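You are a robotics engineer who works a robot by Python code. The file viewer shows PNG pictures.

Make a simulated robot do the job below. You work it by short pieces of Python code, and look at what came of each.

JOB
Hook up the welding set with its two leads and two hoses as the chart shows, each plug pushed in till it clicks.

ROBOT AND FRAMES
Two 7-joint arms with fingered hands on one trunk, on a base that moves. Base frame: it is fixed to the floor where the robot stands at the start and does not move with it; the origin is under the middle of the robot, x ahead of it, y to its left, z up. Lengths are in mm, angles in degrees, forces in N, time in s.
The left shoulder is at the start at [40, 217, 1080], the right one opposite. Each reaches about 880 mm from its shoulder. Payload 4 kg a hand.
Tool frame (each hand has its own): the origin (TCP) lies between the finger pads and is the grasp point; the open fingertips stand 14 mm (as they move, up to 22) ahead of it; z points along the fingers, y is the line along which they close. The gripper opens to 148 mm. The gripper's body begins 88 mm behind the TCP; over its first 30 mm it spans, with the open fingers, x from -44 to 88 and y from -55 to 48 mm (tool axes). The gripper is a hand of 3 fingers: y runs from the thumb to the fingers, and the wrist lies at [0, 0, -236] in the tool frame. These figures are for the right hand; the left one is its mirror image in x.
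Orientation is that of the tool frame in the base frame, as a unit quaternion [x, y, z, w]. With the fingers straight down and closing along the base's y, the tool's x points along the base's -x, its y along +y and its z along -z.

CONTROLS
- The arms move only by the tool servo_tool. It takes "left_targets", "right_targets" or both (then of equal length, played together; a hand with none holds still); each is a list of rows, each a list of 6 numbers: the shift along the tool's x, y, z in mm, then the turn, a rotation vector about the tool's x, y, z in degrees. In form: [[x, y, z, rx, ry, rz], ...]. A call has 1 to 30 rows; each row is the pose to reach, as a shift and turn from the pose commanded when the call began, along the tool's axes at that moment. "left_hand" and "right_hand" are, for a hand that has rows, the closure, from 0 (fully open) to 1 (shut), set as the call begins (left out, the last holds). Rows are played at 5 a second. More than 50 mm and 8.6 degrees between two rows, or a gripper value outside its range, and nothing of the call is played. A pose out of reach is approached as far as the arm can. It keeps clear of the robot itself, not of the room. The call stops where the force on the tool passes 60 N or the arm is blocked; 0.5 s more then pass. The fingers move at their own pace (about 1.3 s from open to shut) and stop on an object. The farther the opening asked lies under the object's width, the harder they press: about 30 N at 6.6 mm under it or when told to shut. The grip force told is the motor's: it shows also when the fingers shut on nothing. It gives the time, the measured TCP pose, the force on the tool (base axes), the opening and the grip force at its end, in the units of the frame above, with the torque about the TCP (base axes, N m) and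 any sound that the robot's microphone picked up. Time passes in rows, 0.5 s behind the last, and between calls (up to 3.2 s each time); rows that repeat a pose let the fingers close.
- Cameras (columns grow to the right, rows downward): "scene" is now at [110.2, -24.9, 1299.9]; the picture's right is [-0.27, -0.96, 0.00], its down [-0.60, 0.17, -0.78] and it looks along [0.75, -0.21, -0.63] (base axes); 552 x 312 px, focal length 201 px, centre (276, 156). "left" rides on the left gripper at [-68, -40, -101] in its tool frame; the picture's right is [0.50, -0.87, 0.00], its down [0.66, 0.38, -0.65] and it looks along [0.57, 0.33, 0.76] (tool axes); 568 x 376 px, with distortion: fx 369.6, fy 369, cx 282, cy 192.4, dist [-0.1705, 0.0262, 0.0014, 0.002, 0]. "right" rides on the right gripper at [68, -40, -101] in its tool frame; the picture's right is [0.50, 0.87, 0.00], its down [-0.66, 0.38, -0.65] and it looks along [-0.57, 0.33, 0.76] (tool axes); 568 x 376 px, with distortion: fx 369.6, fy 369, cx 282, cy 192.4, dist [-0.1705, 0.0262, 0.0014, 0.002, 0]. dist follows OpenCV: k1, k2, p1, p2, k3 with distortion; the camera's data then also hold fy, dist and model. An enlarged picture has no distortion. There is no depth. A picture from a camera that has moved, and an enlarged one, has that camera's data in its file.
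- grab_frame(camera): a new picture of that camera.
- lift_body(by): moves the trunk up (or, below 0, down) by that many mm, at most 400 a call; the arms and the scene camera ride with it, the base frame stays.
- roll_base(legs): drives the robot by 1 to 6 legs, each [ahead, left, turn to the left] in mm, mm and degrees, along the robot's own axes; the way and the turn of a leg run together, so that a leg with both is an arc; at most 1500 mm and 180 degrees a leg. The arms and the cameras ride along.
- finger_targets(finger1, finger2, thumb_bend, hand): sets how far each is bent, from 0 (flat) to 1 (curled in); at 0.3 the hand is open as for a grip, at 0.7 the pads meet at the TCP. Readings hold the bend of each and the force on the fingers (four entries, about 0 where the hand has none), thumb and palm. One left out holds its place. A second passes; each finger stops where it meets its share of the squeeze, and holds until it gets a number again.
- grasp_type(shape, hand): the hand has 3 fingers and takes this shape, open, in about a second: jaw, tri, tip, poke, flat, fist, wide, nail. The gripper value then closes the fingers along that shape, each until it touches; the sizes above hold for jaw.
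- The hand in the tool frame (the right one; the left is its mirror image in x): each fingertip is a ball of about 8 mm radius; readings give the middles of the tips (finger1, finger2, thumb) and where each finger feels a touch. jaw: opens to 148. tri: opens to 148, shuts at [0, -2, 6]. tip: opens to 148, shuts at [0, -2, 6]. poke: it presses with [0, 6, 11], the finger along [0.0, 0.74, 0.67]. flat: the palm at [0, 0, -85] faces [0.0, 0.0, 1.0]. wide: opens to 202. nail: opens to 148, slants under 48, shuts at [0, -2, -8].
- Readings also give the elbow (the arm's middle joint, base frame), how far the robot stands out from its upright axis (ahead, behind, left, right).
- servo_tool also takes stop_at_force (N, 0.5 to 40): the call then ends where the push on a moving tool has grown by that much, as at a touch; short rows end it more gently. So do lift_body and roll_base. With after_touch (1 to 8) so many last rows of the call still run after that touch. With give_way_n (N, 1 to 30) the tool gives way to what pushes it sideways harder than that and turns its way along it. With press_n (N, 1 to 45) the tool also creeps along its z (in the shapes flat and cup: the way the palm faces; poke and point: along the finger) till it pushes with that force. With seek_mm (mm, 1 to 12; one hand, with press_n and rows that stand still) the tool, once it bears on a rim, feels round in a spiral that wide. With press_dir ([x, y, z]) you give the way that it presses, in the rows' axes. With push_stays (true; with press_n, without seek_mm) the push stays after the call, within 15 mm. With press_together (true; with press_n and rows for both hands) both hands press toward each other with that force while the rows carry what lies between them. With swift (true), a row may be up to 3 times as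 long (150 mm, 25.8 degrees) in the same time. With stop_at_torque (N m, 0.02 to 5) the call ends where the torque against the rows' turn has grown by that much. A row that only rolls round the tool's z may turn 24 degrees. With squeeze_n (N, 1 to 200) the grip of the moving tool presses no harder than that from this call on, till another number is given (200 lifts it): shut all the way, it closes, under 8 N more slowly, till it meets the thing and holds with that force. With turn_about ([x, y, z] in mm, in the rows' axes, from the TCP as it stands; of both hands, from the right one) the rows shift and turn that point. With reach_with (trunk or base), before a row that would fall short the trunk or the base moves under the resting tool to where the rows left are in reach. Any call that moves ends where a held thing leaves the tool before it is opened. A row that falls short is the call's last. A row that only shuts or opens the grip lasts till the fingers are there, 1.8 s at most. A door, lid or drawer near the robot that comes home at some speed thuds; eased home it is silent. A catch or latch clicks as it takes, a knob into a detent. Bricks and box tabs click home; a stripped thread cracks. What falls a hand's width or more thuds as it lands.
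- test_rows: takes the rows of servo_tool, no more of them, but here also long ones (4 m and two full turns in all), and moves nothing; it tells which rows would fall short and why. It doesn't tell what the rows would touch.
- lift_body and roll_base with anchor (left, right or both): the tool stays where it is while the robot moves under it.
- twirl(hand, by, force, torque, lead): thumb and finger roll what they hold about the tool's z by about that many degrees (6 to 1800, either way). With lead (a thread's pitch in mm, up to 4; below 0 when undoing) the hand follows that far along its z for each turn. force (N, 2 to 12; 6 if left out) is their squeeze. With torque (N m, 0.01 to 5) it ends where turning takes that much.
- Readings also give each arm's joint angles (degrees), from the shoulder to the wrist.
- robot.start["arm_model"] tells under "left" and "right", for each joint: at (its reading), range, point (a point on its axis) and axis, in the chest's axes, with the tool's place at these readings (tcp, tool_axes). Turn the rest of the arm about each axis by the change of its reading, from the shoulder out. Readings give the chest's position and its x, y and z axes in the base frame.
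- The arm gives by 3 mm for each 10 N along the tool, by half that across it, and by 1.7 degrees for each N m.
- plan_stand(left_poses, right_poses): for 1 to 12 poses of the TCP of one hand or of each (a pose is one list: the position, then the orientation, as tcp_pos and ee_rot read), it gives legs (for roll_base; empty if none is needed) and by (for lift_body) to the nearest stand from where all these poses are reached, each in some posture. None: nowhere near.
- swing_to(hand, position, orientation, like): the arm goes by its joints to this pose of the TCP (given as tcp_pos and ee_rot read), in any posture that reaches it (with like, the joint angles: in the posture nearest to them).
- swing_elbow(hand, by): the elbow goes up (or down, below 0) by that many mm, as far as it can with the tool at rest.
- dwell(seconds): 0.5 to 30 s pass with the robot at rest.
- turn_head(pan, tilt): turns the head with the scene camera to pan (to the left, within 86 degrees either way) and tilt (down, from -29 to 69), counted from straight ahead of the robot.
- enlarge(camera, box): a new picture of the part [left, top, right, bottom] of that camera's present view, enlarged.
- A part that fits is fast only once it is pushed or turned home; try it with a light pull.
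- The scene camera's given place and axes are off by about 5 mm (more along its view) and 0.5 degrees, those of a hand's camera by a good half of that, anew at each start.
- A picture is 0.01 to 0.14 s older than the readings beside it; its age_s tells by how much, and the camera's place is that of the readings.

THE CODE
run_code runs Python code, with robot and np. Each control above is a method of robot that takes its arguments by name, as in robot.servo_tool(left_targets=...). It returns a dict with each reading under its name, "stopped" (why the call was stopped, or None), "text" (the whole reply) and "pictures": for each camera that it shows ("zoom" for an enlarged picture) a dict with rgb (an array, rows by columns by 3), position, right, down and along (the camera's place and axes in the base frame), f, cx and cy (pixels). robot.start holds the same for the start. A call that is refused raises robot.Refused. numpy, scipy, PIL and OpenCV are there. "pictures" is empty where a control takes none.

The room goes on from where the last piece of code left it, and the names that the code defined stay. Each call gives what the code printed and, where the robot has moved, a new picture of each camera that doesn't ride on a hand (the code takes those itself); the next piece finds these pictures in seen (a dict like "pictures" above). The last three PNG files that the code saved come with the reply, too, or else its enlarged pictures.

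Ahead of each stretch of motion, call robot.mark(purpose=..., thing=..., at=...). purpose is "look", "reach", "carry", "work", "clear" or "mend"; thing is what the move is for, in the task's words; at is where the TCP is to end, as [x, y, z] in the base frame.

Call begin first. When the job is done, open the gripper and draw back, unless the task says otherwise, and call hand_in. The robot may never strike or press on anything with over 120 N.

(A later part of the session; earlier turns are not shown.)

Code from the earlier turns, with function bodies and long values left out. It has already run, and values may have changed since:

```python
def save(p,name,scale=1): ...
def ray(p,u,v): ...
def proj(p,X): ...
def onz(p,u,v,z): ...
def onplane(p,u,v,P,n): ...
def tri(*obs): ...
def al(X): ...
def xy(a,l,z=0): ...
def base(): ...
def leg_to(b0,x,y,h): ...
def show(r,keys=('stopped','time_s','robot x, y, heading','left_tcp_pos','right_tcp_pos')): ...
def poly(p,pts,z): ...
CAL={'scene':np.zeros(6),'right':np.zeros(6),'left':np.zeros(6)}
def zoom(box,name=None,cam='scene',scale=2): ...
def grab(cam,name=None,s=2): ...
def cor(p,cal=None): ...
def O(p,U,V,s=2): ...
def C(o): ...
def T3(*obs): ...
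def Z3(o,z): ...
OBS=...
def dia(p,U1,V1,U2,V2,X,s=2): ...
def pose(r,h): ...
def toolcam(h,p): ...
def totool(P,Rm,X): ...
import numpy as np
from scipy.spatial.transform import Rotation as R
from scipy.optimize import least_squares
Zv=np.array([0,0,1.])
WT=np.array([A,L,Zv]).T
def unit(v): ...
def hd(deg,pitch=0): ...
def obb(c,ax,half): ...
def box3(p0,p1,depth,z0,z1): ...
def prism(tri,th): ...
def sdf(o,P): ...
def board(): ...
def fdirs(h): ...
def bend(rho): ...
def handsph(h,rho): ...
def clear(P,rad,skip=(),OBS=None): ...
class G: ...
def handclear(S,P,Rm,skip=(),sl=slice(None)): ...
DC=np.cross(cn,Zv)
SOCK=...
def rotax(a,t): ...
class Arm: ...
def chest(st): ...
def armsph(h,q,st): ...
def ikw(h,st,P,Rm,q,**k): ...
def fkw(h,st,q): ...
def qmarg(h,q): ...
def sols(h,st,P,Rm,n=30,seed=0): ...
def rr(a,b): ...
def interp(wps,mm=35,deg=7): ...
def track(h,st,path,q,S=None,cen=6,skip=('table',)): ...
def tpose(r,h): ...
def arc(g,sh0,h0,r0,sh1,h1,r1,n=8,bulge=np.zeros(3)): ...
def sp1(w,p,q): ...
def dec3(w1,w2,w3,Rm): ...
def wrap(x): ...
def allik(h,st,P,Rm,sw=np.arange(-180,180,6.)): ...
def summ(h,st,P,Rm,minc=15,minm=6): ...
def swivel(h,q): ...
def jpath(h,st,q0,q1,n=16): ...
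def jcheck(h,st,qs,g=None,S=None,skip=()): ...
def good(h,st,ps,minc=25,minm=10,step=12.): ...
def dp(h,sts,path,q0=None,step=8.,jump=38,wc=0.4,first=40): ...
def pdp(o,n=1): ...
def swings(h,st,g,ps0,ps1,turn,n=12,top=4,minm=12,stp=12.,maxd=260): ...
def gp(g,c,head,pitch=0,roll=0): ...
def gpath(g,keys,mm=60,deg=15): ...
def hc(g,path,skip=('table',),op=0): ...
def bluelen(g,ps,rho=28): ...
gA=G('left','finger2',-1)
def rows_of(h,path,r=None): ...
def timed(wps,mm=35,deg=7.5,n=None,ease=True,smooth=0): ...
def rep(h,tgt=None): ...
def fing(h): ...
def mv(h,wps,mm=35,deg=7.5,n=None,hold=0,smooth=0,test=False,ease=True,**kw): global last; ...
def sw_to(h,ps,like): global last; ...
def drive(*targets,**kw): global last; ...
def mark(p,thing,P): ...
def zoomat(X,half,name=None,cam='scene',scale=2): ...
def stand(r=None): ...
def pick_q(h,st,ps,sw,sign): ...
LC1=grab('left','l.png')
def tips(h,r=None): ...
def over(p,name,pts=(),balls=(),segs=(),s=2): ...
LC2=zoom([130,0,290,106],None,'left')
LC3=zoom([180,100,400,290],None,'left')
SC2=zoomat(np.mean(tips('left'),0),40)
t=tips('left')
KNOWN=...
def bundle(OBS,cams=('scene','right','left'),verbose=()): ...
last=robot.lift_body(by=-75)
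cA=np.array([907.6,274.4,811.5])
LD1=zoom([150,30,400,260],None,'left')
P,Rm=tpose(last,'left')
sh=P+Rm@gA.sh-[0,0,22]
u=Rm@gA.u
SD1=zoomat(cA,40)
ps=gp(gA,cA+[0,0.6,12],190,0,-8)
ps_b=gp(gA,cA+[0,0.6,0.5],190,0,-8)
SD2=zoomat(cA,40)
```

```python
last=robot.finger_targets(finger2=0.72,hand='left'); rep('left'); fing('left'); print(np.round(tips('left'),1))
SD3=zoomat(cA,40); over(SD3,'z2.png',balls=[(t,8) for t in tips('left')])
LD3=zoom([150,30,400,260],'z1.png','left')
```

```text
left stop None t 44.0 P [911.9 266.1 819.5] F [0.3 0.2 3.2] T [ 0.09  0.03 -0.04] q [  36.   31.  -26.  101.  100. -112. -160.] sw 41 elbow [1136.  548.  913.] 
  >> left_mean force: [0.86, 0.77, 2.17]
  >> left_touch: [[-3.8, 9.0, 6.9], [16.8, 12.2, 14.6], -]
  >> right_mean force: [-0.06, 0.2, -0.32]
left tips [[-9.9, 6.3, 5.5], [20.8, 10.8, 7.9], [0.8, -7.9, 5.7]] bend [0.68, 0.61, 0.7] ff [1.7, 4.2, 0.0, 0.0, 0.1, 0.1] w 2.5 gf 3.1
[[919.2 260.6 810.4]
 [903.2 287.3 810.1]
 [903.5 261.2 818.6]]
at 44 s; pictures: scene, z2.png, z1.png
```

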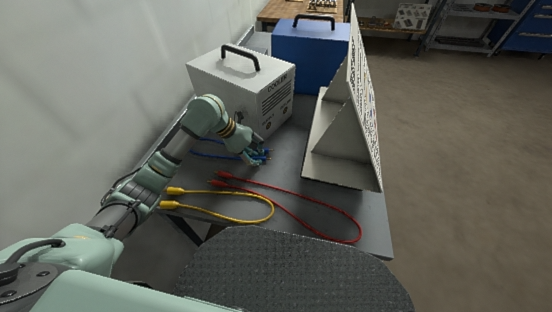

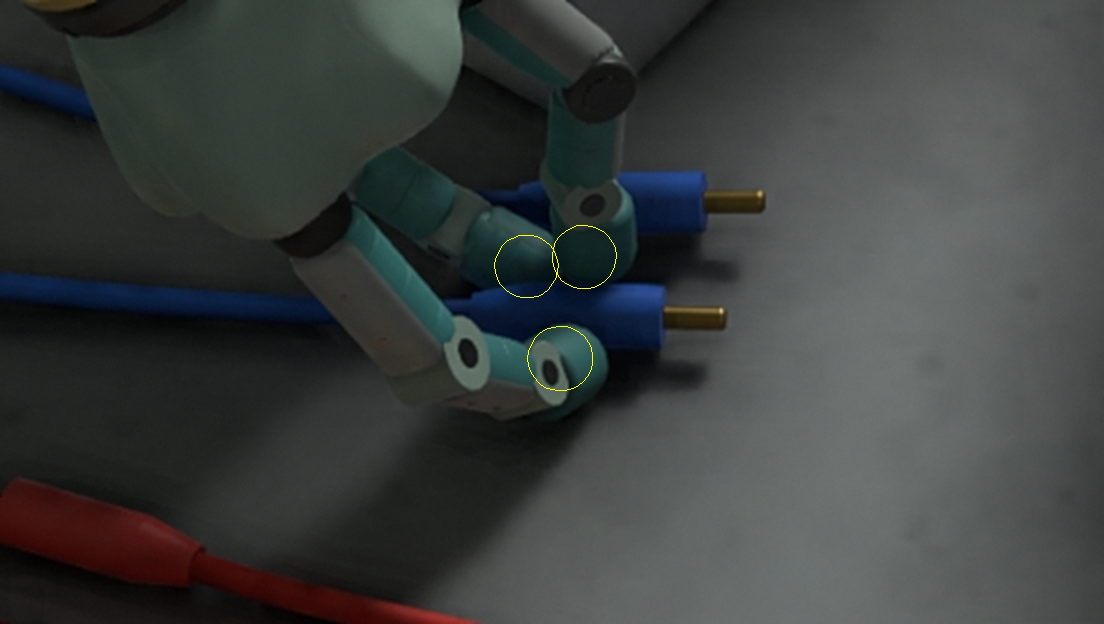

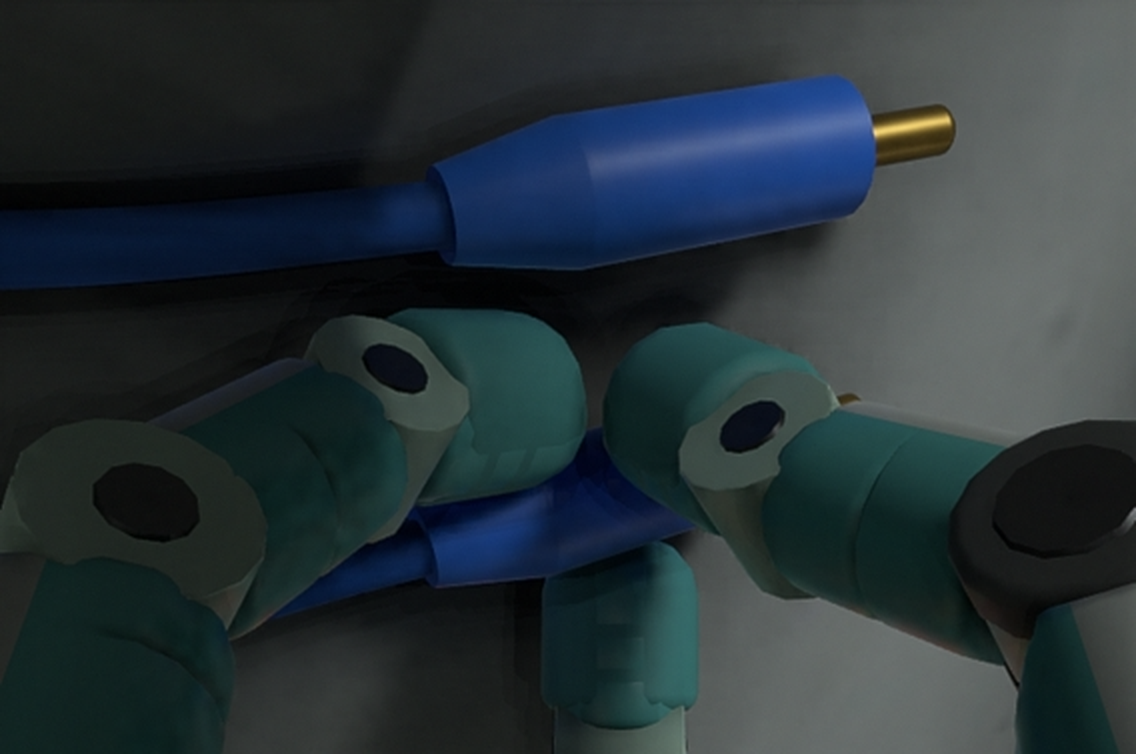

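```python
last=robot.dwell(seconds=0.6); rep('left'); fing('left')
SD3=zoomat(cA,30); over(SD3,'z2.png',balls=[(t,8) for t in tips('left')])
```

```text
left stop None t 44.7 P [911.9 266.1 819.5] F [0.8 1.6 2.8] T [ 0.09 -0.   -0.04] q [  36.   31.  -26.  101.  100. -112. -160.] sw 41 elbow [1136.  548.  913.] 
  >> left_mean force: [0.73, 0.4, 2.46]
  >> left_touch: [[-4.2, 7.9, 6.1], [16.9, 11.7, 14.8], -]
  >> right_mean force: [-0.1, 0.23, 0.02]
left tips [[-9.6, 5.0, 4.5], [20.8, 9.4, 7.8], [0.8, -7.9, 5.7]] bend [0.69, 0.61, 0.7] ff [0.6, 3.5, 0.0, 0.0, 0.3, 0.1] w 1.1 gf 2.4
at 45 s; pictures: scene, z2.png
```

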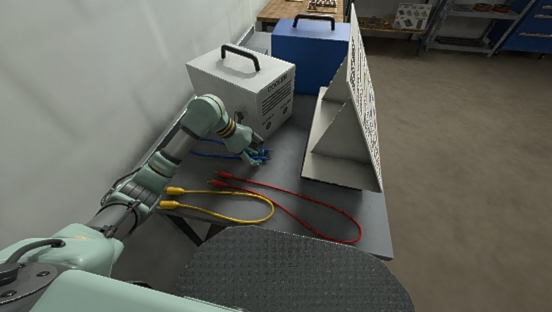

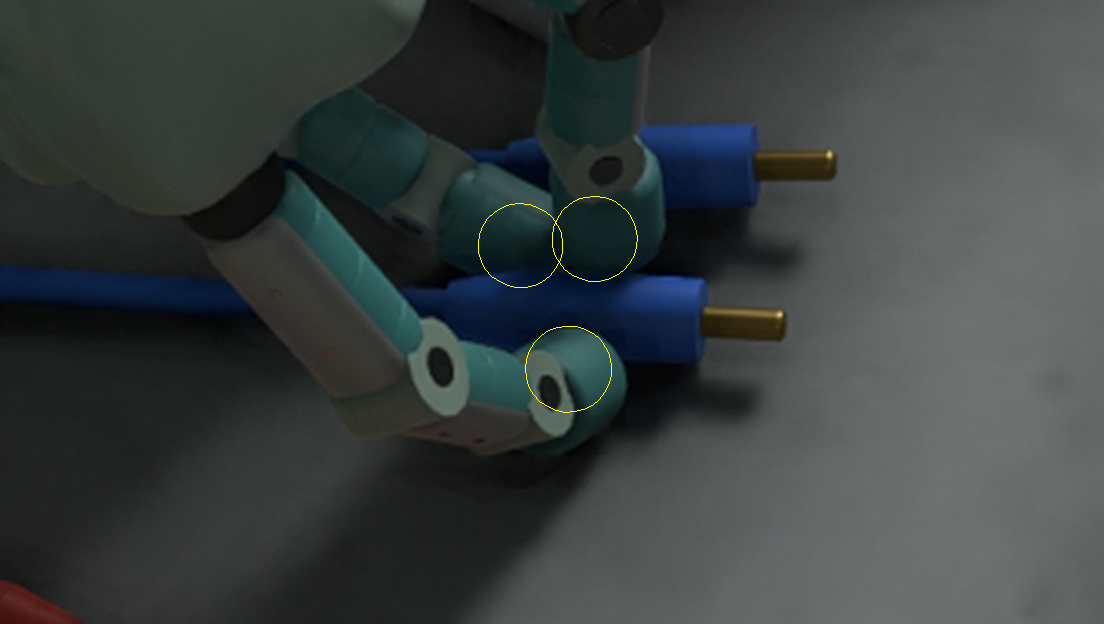

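```python
P,Rm=tpose(last,'left')
mv('left',[(P+[0,0,1.6],Rm)],n=1,hold=5,left_hand=1.0,squeeze_n=30); fing('left'); print(np.round(tips('left'),1))
SD3=zoomat(cA,30); over(SD3,'z2.png',balls=[(t,8) for t in tips('left')])
LD3=zoom([150,30,400,260],'z1.png','left')
```

```text
left stop None t 46.4 P [911.1 265.5 820.6] F [-0.2 -0.3 -0.6] T [-0.02  0.   -0.01] q [  36.   31.  -26.  101.  100. -112. -159.] sw 41 elbow [1137.  549.  911.] err [-0.8 -0.6 -0.5] 0.11
  >> left_mean force: [0.15, 0.17, -0.3]
  >> left_touch: [-, [12.7, 7.9, 6.1], -]
  >> right_mean force: [-0.21, -0.31, 0.19]
  >> left joints allow a turn about the tool's z of: [10.0, -330.0]
left tips [[-6.9, 2.4, 3.4], [17.3, 10.4, 5.9], [0.3, -5.1, 3.6]] bend [0.71, 0.64, 0.71] ff [0.0, 20.0, 0.0, 0.1, 0.1, 0.0] w 7.5 gf 21.4
[[915.1 260.7 815.6]
 [905.2 284.1 812.6]
 [905.9 262.2 820.1]]
at 46 s; pictures: scene, z2.png, z1.png
```

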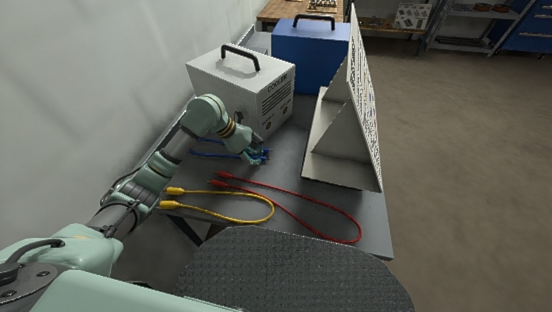

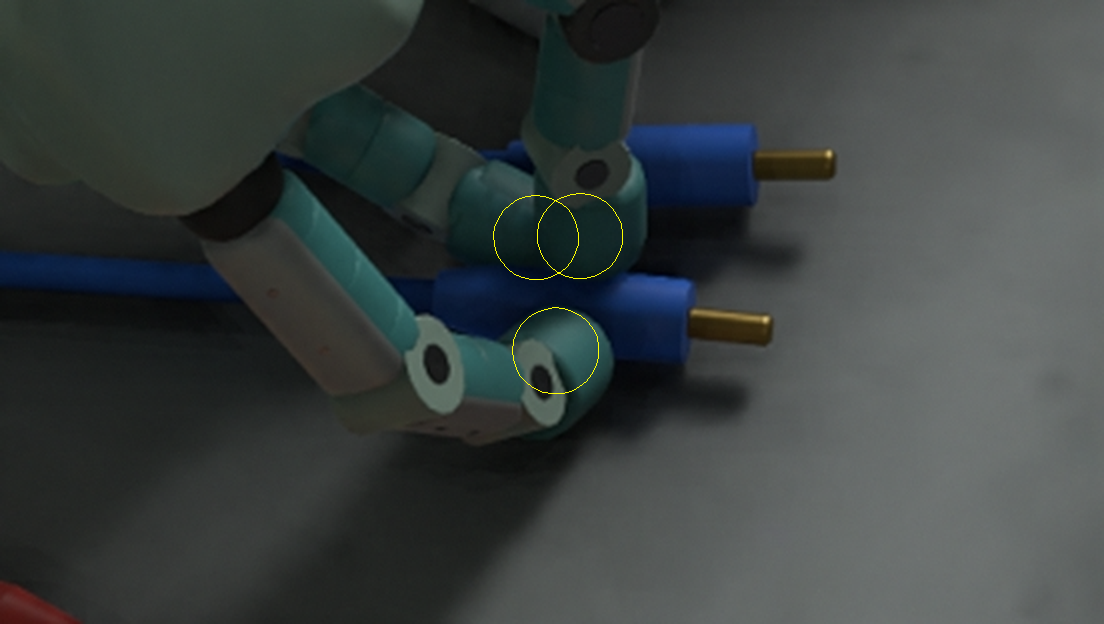

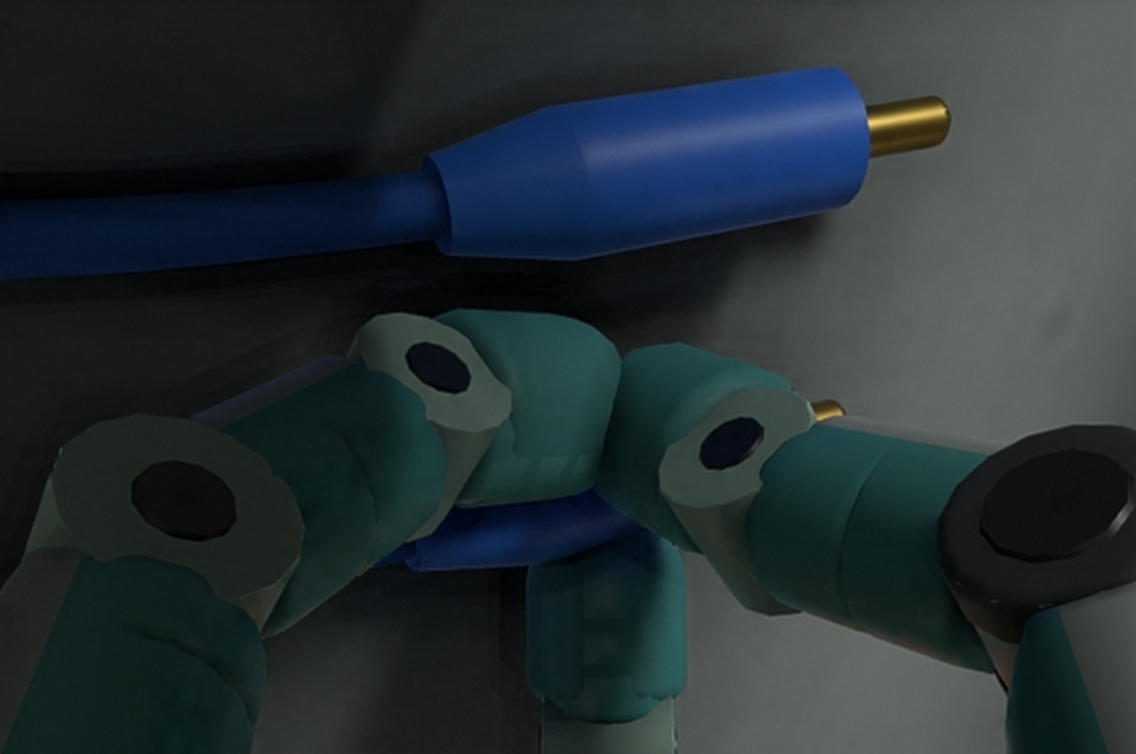

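```python
mark('carry','blue water hose plug to COOLER SUPPLY',SOCK['SUPPLY'][0]-DC*30)
P,Rm=tpose(last,'left')
mv('left',[(P+[0,4,25],Rm),(P+[0,12,65],Rm)],mm=14); fing('left'); print(np.round(tips('left'),1))
SE1=zoomat(tpose(last,'left')[0],36); over(SE1,'z2.png',balls=[(t,8) for t in tips('left')])
LE1=zoom([190,90,400,230],'z1.png','left')
```

```text
left stop None t 48.2 P [913.  277.7 884.4] F [ 0.4 -0.4 -0.4] T [-0.02  0.05  0.02] q [  44.   37.  -30.  107.  109. -115. -148.] sw 46 elbow [1163.  530.  954.] err [ 1.9  0.2 -1.2] 0.00
  >> left_touch: [-, [12.5, 8.1, 6.6], -]
  >> left joints allow a turn about the tool's z of: [40.0, -330.0]
left tips [[-6.9, 2.4, 3.4], [16.1, 9.9, 7.1], [0.3, -5.1, 3.6]] bend [0.71, 0.64, 0.71] ff [0.1, 19.4, 0.0, 0.0, 0.0, 0.0] w 7.5 gf 21.1
[[917.  272.8 879.4]
 [906.8 294.8 875.5]
 [907.7 274.4 883.9]]
at 48 s; pictures: scene, z2.png, z1.png
```

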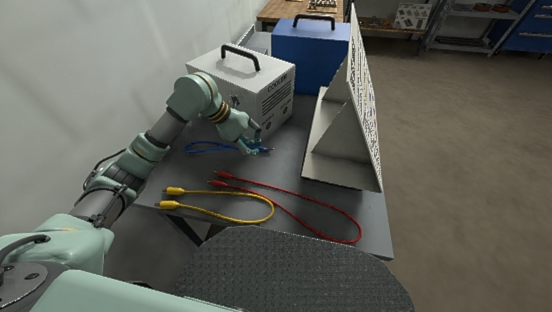

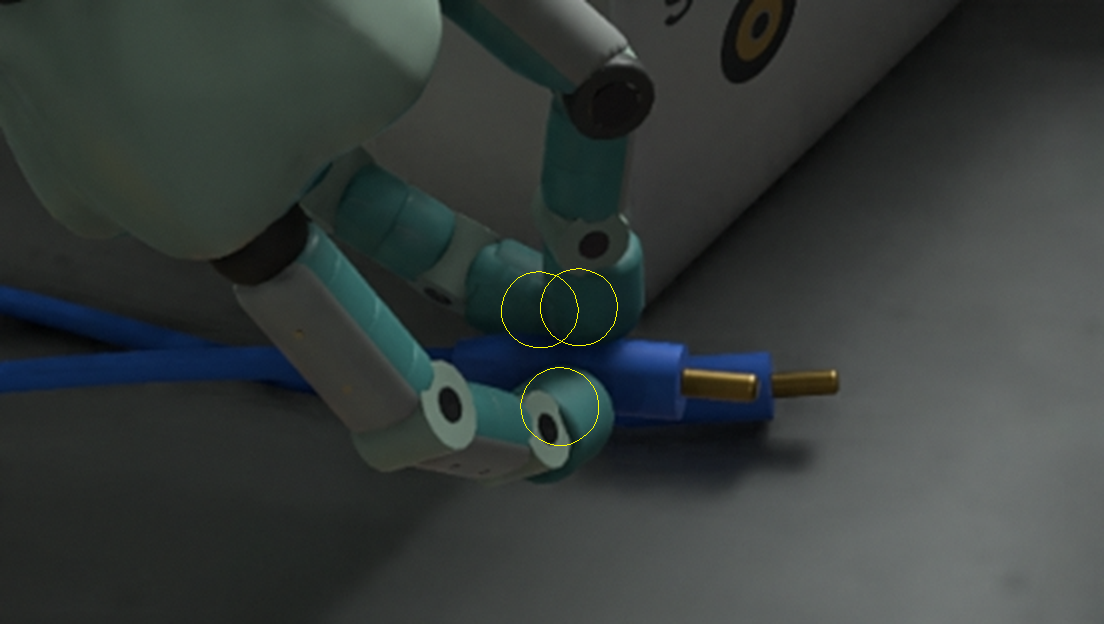

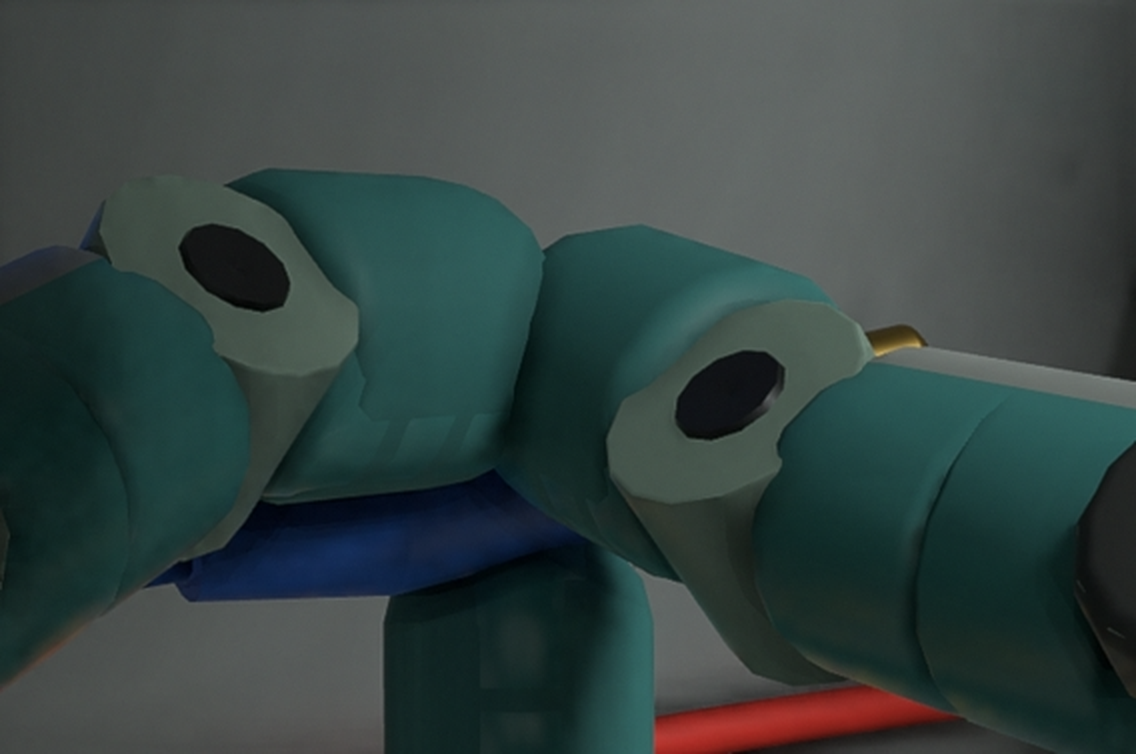

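```python
def tray(o): p,d=ray(*C(o)); return WT.T@p,WT.T@d
def fitplug(obs,sh0,u0,prior=15.):
    "obs: (O,'pt',s) point on the axis s mm ahead of the shoulder; (O,'edge',r) tangent ray; (O,'rim',s,r) point on a circle"
    u0=unit(u0); e1=unit(np.cross(u0,[.1,.2,1])); e2=np.cross(u0,e1); RY=[tray(o[0]) for o in obs]
    def un(v): return v[:3],unit(u0+e1*v[3]+e2*v[4])
    def res(v,split=False):
        sh,u=un(v); out=[]
        for (p,d),o in zip(RY,obs):
            sg=0.25+0.0006*np.linalg.norm(sh-p) if not split else 1
            if o[1]=='pt': w=sh+u*o[2]-p; out.append((w-d*(w@d))/sg)
            elif o[1]=='edge': n=unit(np.cross(u,d)); out.append(np.array([abs((sh-p)@n)-o[2]])/sg)
            else:
                a=unit(np.cross(u,d)); b=np.cross(u,a); t=np.linspace(0,2*np.pi,720)[:,None]; w=sh+u*o[2]+o[3]*(a*np.cos(t)+b*np.sin(t))-p; out.append(np.array([np.linalg.norm(w-np.outer(w@d,d),axis=1).min()])/sg)
        if split: return [round(float(np.linalg.norm(x)),1) for x in out]
        return np.concatenate(out+[(v[:3]-sh0)/prior,v[3:]/0.4])
    s=least_squares(res,np.r_[sh0,0,0],diff_step=None,x_scale=[1,1,1,.03,.03]); sh,u=un(s.x); print('fit res',res(s.x,True),'sd',np.sqrt(np.diag(np.linalg.inv(s.jac.T@s.jac))).round(2)); return sh,u
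def plugsegs(sh,u,p,r=8,rp=2.9,re=5.3):
    w=unit(sh-WT.T@cor(p)['position']); n=unit(np.cross(u,w)); b=np.cross(u,n); t=np.linspace(0,2*np.pi,25)[:,None]; S=[]
    for s_,r_ in ((16,rp*.7),(0,r),(-34,r),(-48,re)): S.append(list(sh+u*s_+r_*(n*np.cos(t)+b*np.sin(t))))
    for sg in (1,-1): S.append([sh+u*15+sg*n*rp,sh+sg*n*rp,sh+sg*n*r,sh-u*34+sg*n*r,sh-u*48+sg*n*re])
    return S
def hp(u): return round(float(np.degrees(np.arctan2(u[1],u[0]))%360),1),round(float(np.degrees(np.arcsin(u[2]))),1)
P,Rm=tpose(last,'left')
sh,u=fitplug([(O(SE1,757,387),'pt',16),(O(SE1,683,383),'pt',0),(O(SE1,630,340),'edge',8),(O(SE1,630,415),'edge',8),(O(SE1,515,336),'edge',8),(O(LE1,885,328),'edge',2.9),(O(LE1,440,588),'edge',8),(O(LE1,540,558),'edge',8),(O(LE1,193,599),'rim',-48,5.3)],P+Rm@gA.sh,Rm@gA.u)
print(sh,hp(u),'tool',Rm.T@(sh-P),Rm.T@u,'nominal',gA.sh,gA.u)
for t in tips('left'): w=t-sh; print('tip s',round(w@u,1),'dist',np.linalg.norm(w-u*(w@u)).round(1),(w-u*(w@u)).round(1))
over(SE1,'z2.png',segs=plugsegs(sh,u,SE1)); over(LE1,'z1.png',segs=plugsegs(sh,u,LE1))
```

```text
fit res [0.2, 0.5, 0.2, 0.6, 0.2, 0.0, 0.1, 0.1, 0.2] sd [0.3  0.24 0.34 0.01 0.02]
[884.457 281.829 874.083] (185.5, 2.8) tool [ 18.526 -11.475  21.489] [ 0.508 -0.737  0.447] nominal [ 21.001 -13.874  19.   ] [ 0.433 -0.75   0.5  ]
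tip s -31.2 dist 13.9 [  1.5 -12.    6.8]
tip s -23.4 dist 11.0 [-0.9 10.7  2.6]
tip s -21.9 dist 14.5 [ 1.4 -9.6 10.9]
at 48 s; pictures: z2.png, z1.png
```

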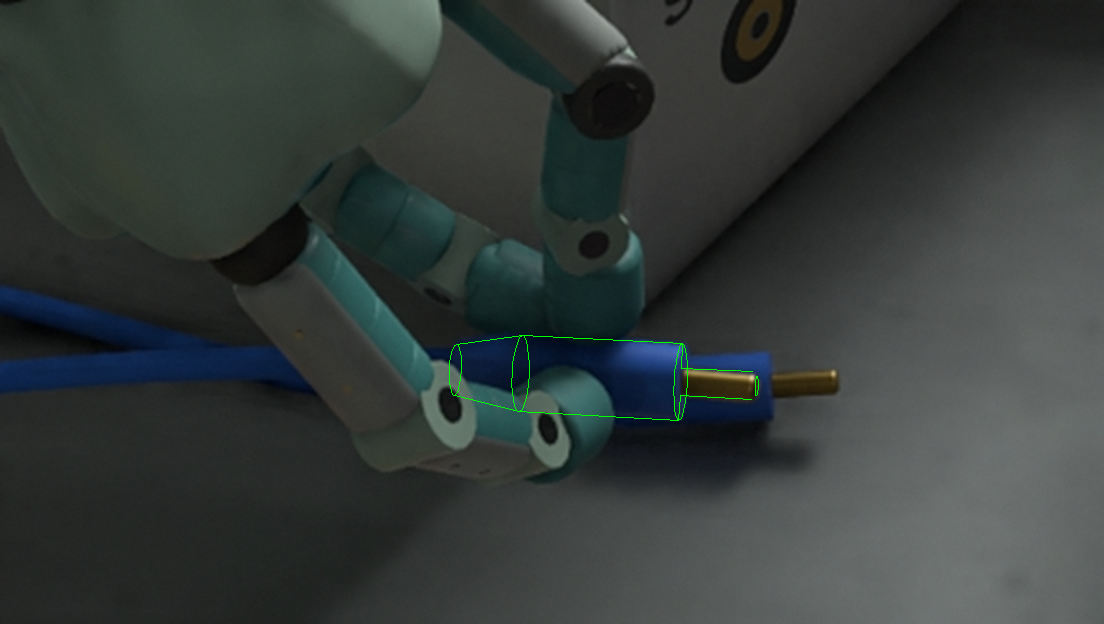

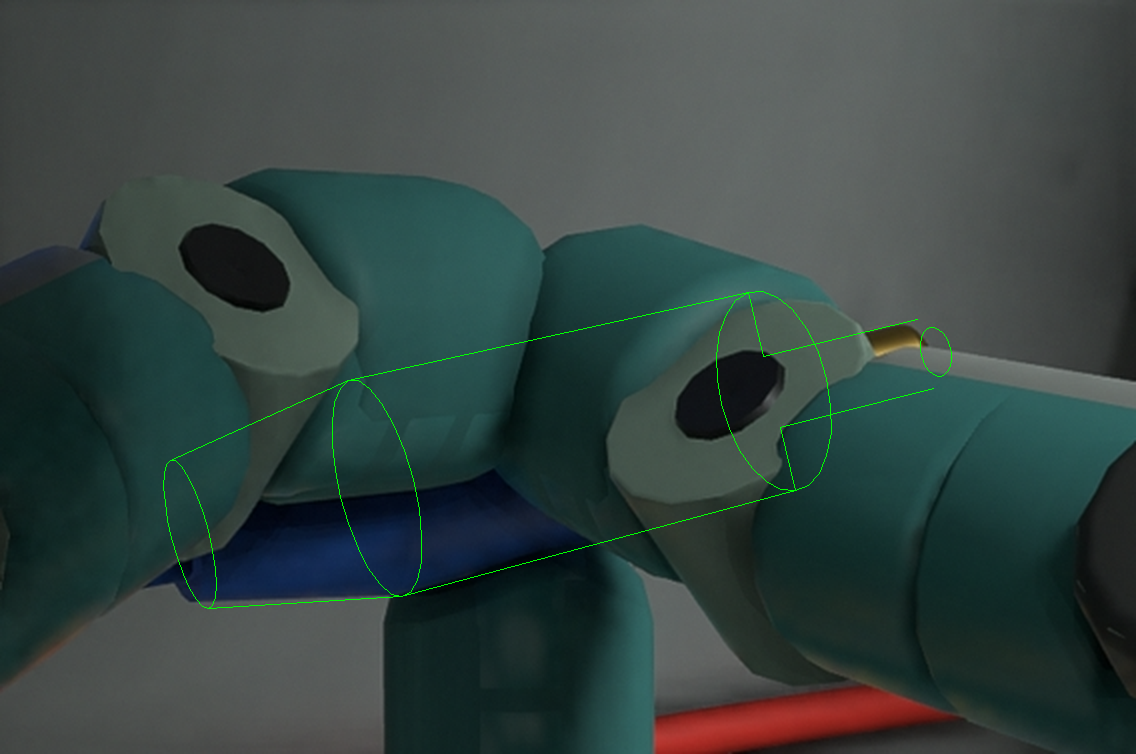

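```python
def setgrip(g,sh,u,r=None):
    P,Rm=tpose(r or last,g.h); g.sh=Rm.T@(sh-P); g.u=Rm.T@u
def cursph(h,r=None):
    r=r or last; return handsph(h,{k:float(np.hypot(*t[:2])) for k,t in zip(fdirs(h),r[h+'_fingertips'])})
setgrip(gA,sh,u); gA.g=23
X,d=SOCK['SUPPLY']=(np.array([898.6,154.7,859.3]),DC)
print(handclear(cursph('left'),*gA.pose(X,d,40)),handclear(cursph('left'),*gA.pose(X-d*22,d,40)))
keys=[(*(sh-u*23),185.5,2.8,-8),(895,298,880,222,0,-3),(880,295,882,258,0,8)]
path=gpath(gA,keys); print([handclear(cursph('left'),*p)[:2] for p in path])
mv('left',path[1:],mm=25,deg=7); fing('left')
SE2=zoomat(tpose(last,'left')[0],90,'z2.png')
LE2=zoom([190,90,400,230],'z1.png','left')
```

```text
(6.7, 'cooler', 17) (28.2, 'cooler', 18)
[(18.3, 'cooler'), (38.0, 'cooler'), (57.7, 'cooler'), (61.9, 'cooler'), (61.1, 'cooler'), (62.8, 'cooler'), (67.0, 'cooler')]
left stop stopped in row 12 (left hand): the held thing left the tool; the commanded pose is now the measured one t 51.0 P [893.7 296.3 891.1] F [-0.2  0.5  0. ] T [ 0.03  0.02 -0.01] q [  50.   37.  -45.  124.   95. -121.  -64.] sw 56 elbow [1163.  518.  974.] err [ 3.2 -1.1 -0.2] 12.64
  >> left joints allow a turn about the tool's z of: [110.0, -240.0]
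  >> stopped in row 12 (left hand): the held thing left the tool; the commanded pose is now the measured one
left tips [[-5.3, 4.3, 4.0], [6.4, 3.6, 1.4], [-0.5, -3.2, 3.6]] bend [0.71, 0.72, 0.72] ff [0.0, 0.1, 0.0, 0.1, 0.0, 0.0] w 5.9 gf 25.0
at 51 s; pictures: scene, z2.png, z1.png
```

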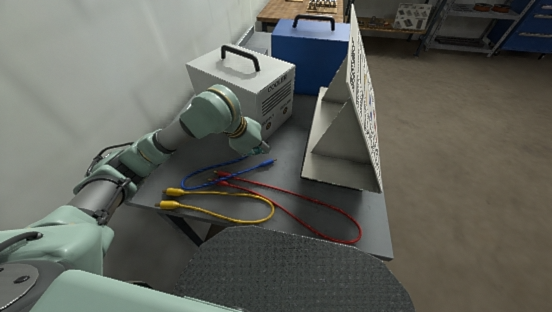

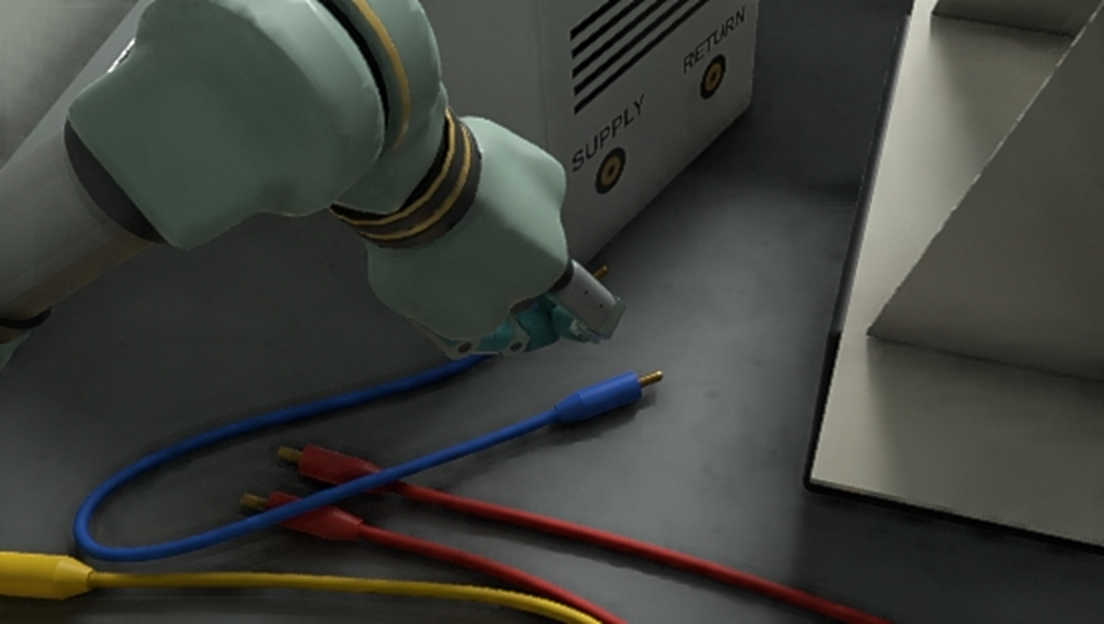

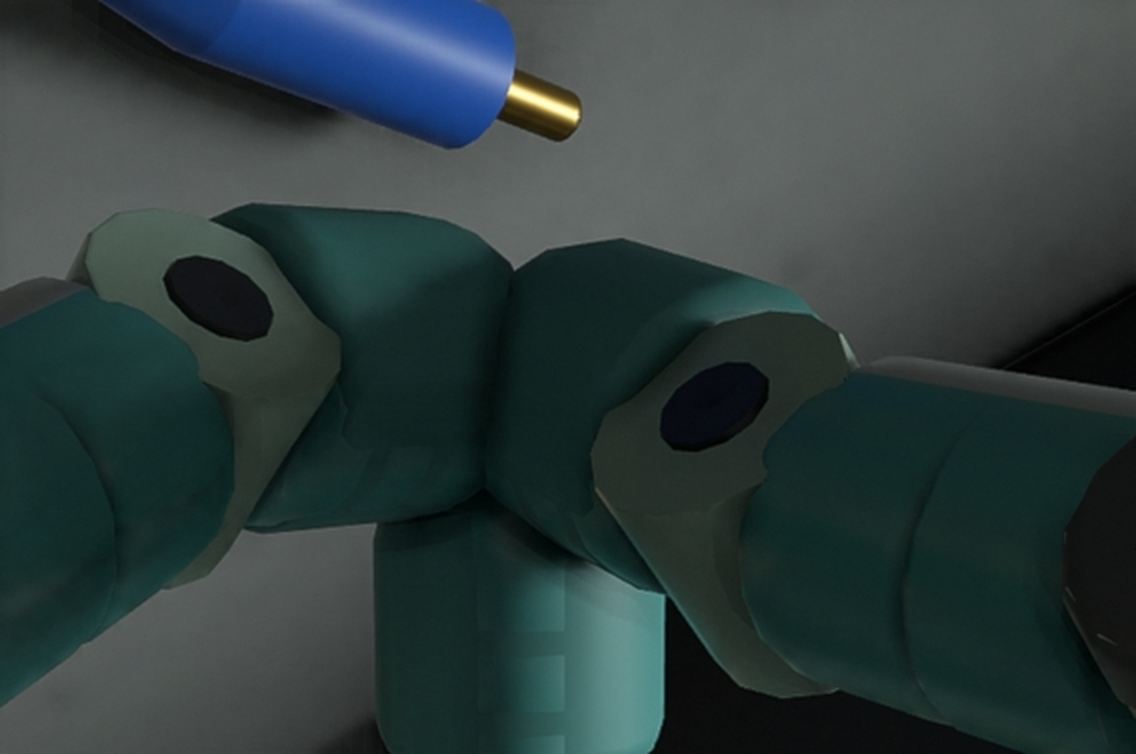

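```python
SF0=zoomat((950,330,810),115,'z1.png')
LF0=grab('left','l.png')
for n,o in {'A tip':O(SE2,662,376),'A sh':O(SE2,640,383),'A end':O(SE2,556,415),'B tip':O(SE2,606,269),'apex':O(SE2,80,525),'ri tip':O(SE2,279,452),'ro tip':O(SE2,242,499),'yi end':O(SE2,92,579)}.items(): print(n,Z3(o,811))
```

```text
A tip [844.2 263.4 811. ]
A sh [855.3 270.9 811. ]
A end [895.7 302.3 811. ]
B tip [894.2 189.  811. ]
apex [1116.4  420.5  811. ]
ri tip [1034.7  356.7  811. ]
ro tip [1041.8  388.7  811. ]
yi end [1095.1  447.9  811. ]
at 51 s; pictures: z1.png, l.png
```

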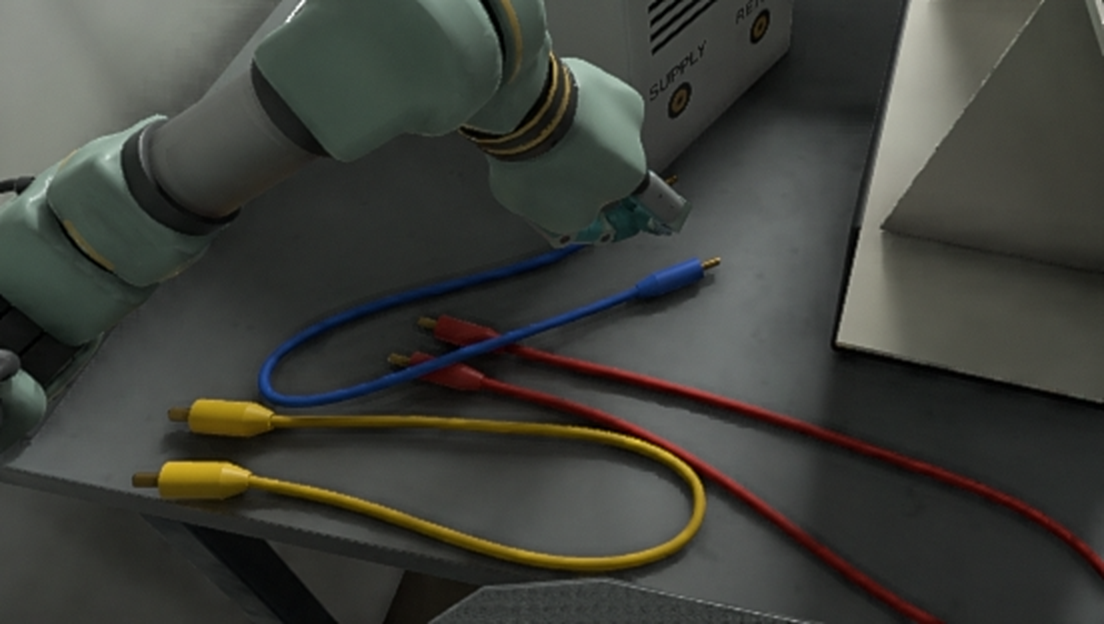

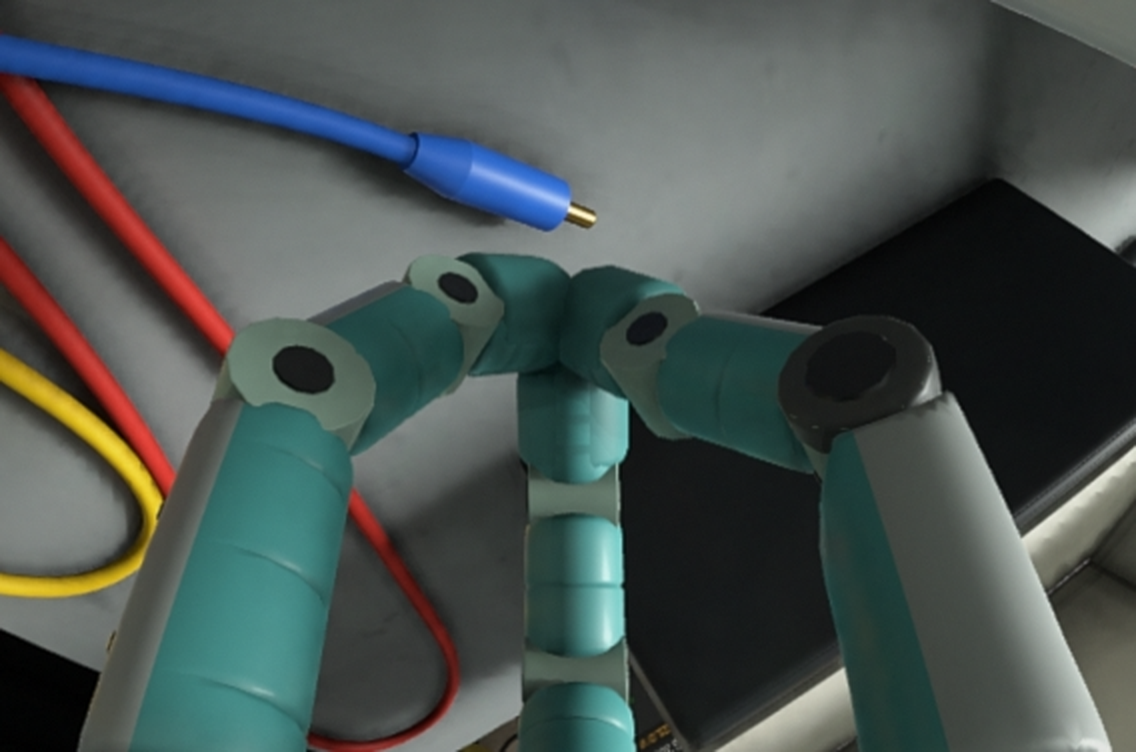

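```python
LF1=zoom([180,40,320,133],'z1.png','left')
SF1=zoomat((875,287,812),28,'z2.png')
```

```text
at 51 s; pictures: z1.png, z2.png
```

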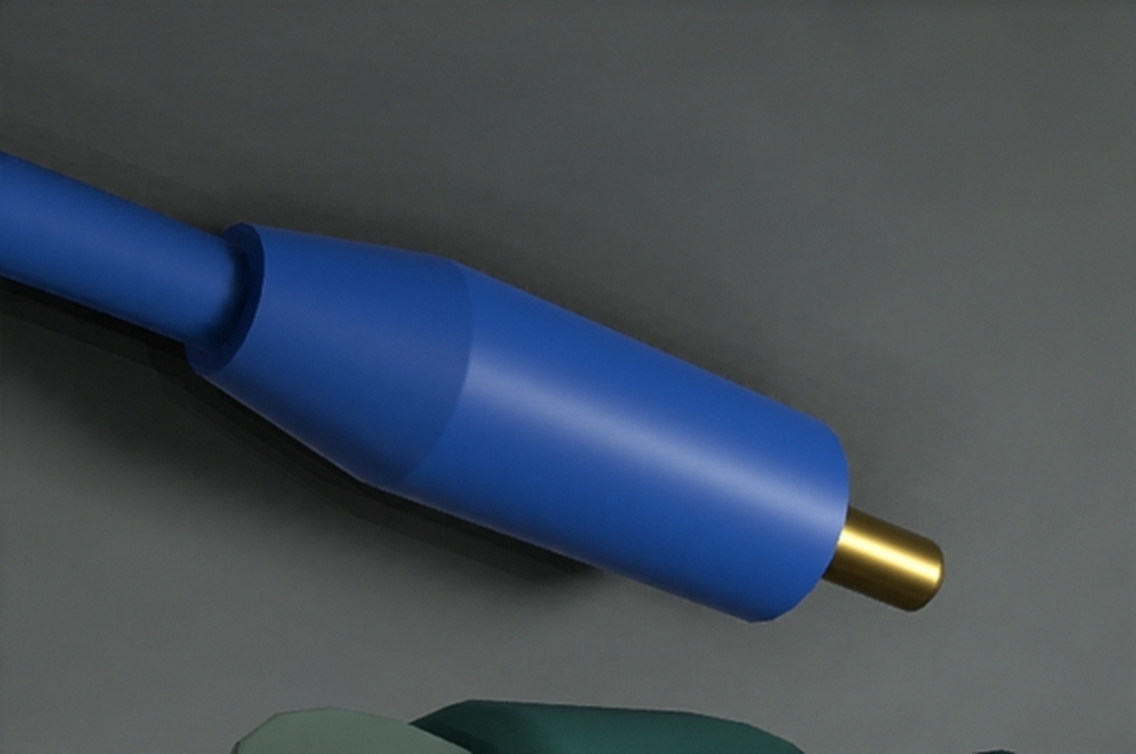

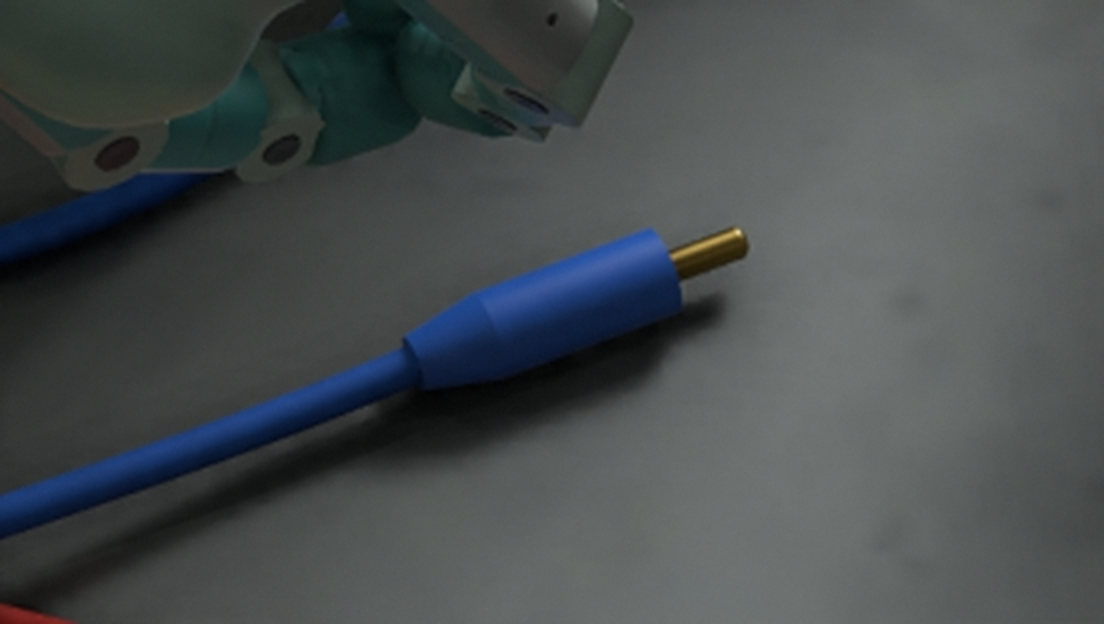

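```python
shA,uA=fitplug([(O(LF1,926,578),'pt',15.5),(O(LF1,226,298),'pt',-48),(O(LF1,460,262),'edge',8),(O(LF1,810,416),'edge',8),(O(LF1,400,496),'edge',8),(O(LF1,740,619),'edge',8),
 (O(SF1,742,240),'pt',15.5),(O(SF1,413,365),'pt',-48),(O(SF1,650,229),'edge',8),(O(SF1,678,312),'edge',8),(O(SF1,485,292),'edge',8),(O(SF1,510,377),'edge',8)],np.array([855,271,811.]),hd(218))
print(shA,hp(uA)); over(LF1,'z1.png',segs=plugsegs(shA,uA,LF1))
gA=G('left','finger2',-1,phi=21,r=8,g=26,rp=6)
gA.c=fdirs('left')['finger2']*9+np.array([0,0,5.]); gA.sh=gA.c+gA.u*gA.g; gA.rs=21
S=gA.sph(0)
print('SUPPLY',[handclear(S,*gA.pose(SOCK['SUPPLY'][0]-DC*b,DC,ro)) for ro in (15,30) for b in (0,22)])
print('RETURN',[handclear(S,*gA.pose(SOCK['RETURN'][0]-DC*b,DC,ro)) for ro in (15,30,40) for b in (0,22)])
ps=gA.pose(shA,hd(hp(uA)[0]),0); print(handclear(gA.sph(10),*ps,('table',)))
for t in [(-6.9,2.4,3.4),(17.3,10.4,5.9),(.3,-5.1,3.6)]:
    w=ps[0]+ps[1]@np.array(t)-shA; print(round(w@uA,1),(w-uA*(w@uA)).round(1))
```

```text
fit res [0.2, 0.3, 0.0, 0.1, 0.0, 0.0, 0.8, 0.6, 0.4, 0.1, 0.5, 0.1] sd [0.29 0.23 0.37 0.01 0.01]
[856.89  270.729 809.272] (217.5, 0.5)
SUPPLY [(-1.1, 'cooler', 18), (20.9, 'cooler', 18), (-1.1, 'cooler', 18), (20.9, 'cooler', 18)]
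RETURN [(-1.3, 'cooler', 18), (5.6, 'torch', 21), (-1.3, 'cooler', 18), (10.5, 'torch', 26), (-1.3, 'cooler', 18), (13.6, 'torch', 26)]
(32.7, 'cooler', 32)
-31.7 [  8.4 -10.9  -0.2]
-26.0 [-6.8  8.9 -0.7]
-22.2 [ 6.9 -8.9  3.1]
at 51 s; pictures: z1.png
```

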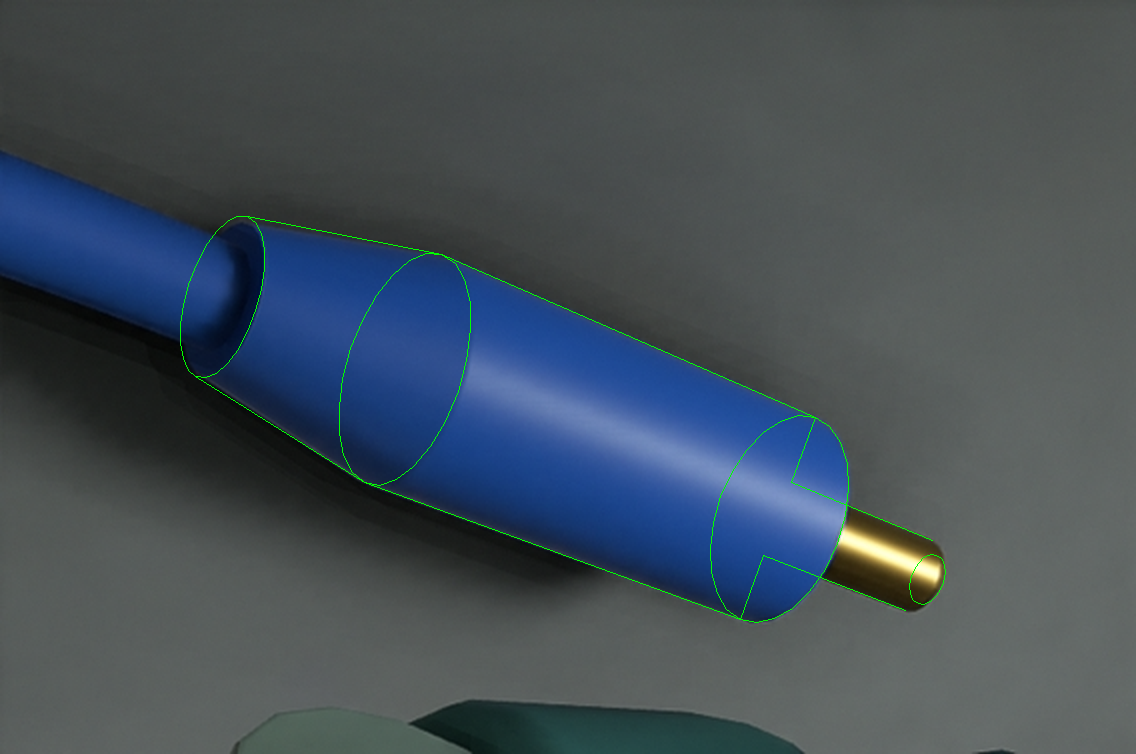

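```python
def mkgrip(h,single,sg,phi,r,g):
    G_=G(h,single,sg,phi=phi,r=r,g=g,rp=6); G_.c=fdirs(h)[single]*(r+1.5)+np.array([0,0,5.]); G_.sh=G_.c+G_.u*g; G_.rs=2*r+5; return G_
gA=mkgrip('left','finger2',-1,24,8,27)
mark('mend','blue water hose plug',shA-uA*27)
last=robot.finger_targets(finger1=0.712,finger2=0.565,thumb_bend=0.712,hand='left'); fing('left')
hA=hp(uA)[0]+4; lf=np.cross(Zv,uA)
cA=shA-uA*27+lf*2.0
mv('left',[gp(gA,cA+[0,0,40],hA),gp(gA,cA+[0,0,16],hA)],mm=18)
print(np.round(tips('left'),1))
for t in tips('left'): w=t-shA; print(round(w@uA,1),round(w@lf,1),round(w[2],1))
SF2=zoomat(cA,32); over(SF2,'z2.png',balls=[(t,8) for t in tips('left')],segs=plugsegs(shA,uA,SF2))
LF2=zoom([170,60,400,240],None,'left'); over(LF2,'z1.png',balls=[(t,8) for t in tips('left')],segs=plugsegs(shA,uA,LF2))
```

```text
left tips [[-8.5, 4.2, 6.2], [28.6, 17.6, 5.7], [0.0, -7.0, 4.8]] bend [0.69, 0.56, 0.7] ff [0.0, 0.1, 0.1, 0.1, 0.0, 0.1] w 0.1 gf 0.0
left stop None t 54.0 P [886.8 278.2 830. ] F [ 0.3 -0.1  0.6] T [0.03 0.03 0.  ] q [  42.   33.  -39.  111.   93. -115. -110.] sw 49 elbow [1140.  531.  932.] err [-0.6 -1.6  0.4] 0.17
  >> left joints allow a turn about the tool's z of: [60.0, -280.0]
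[[893.8 277.4 821.1]
 [863.5 302.5 824.5]
 [883.5 270.7 828.1]]
-33.2 17.1 11.8
-24.4 -21.2 15.2
-20.9 16.2 18.8
at 54 s; pictures: scene, z2.png, z1.png
```

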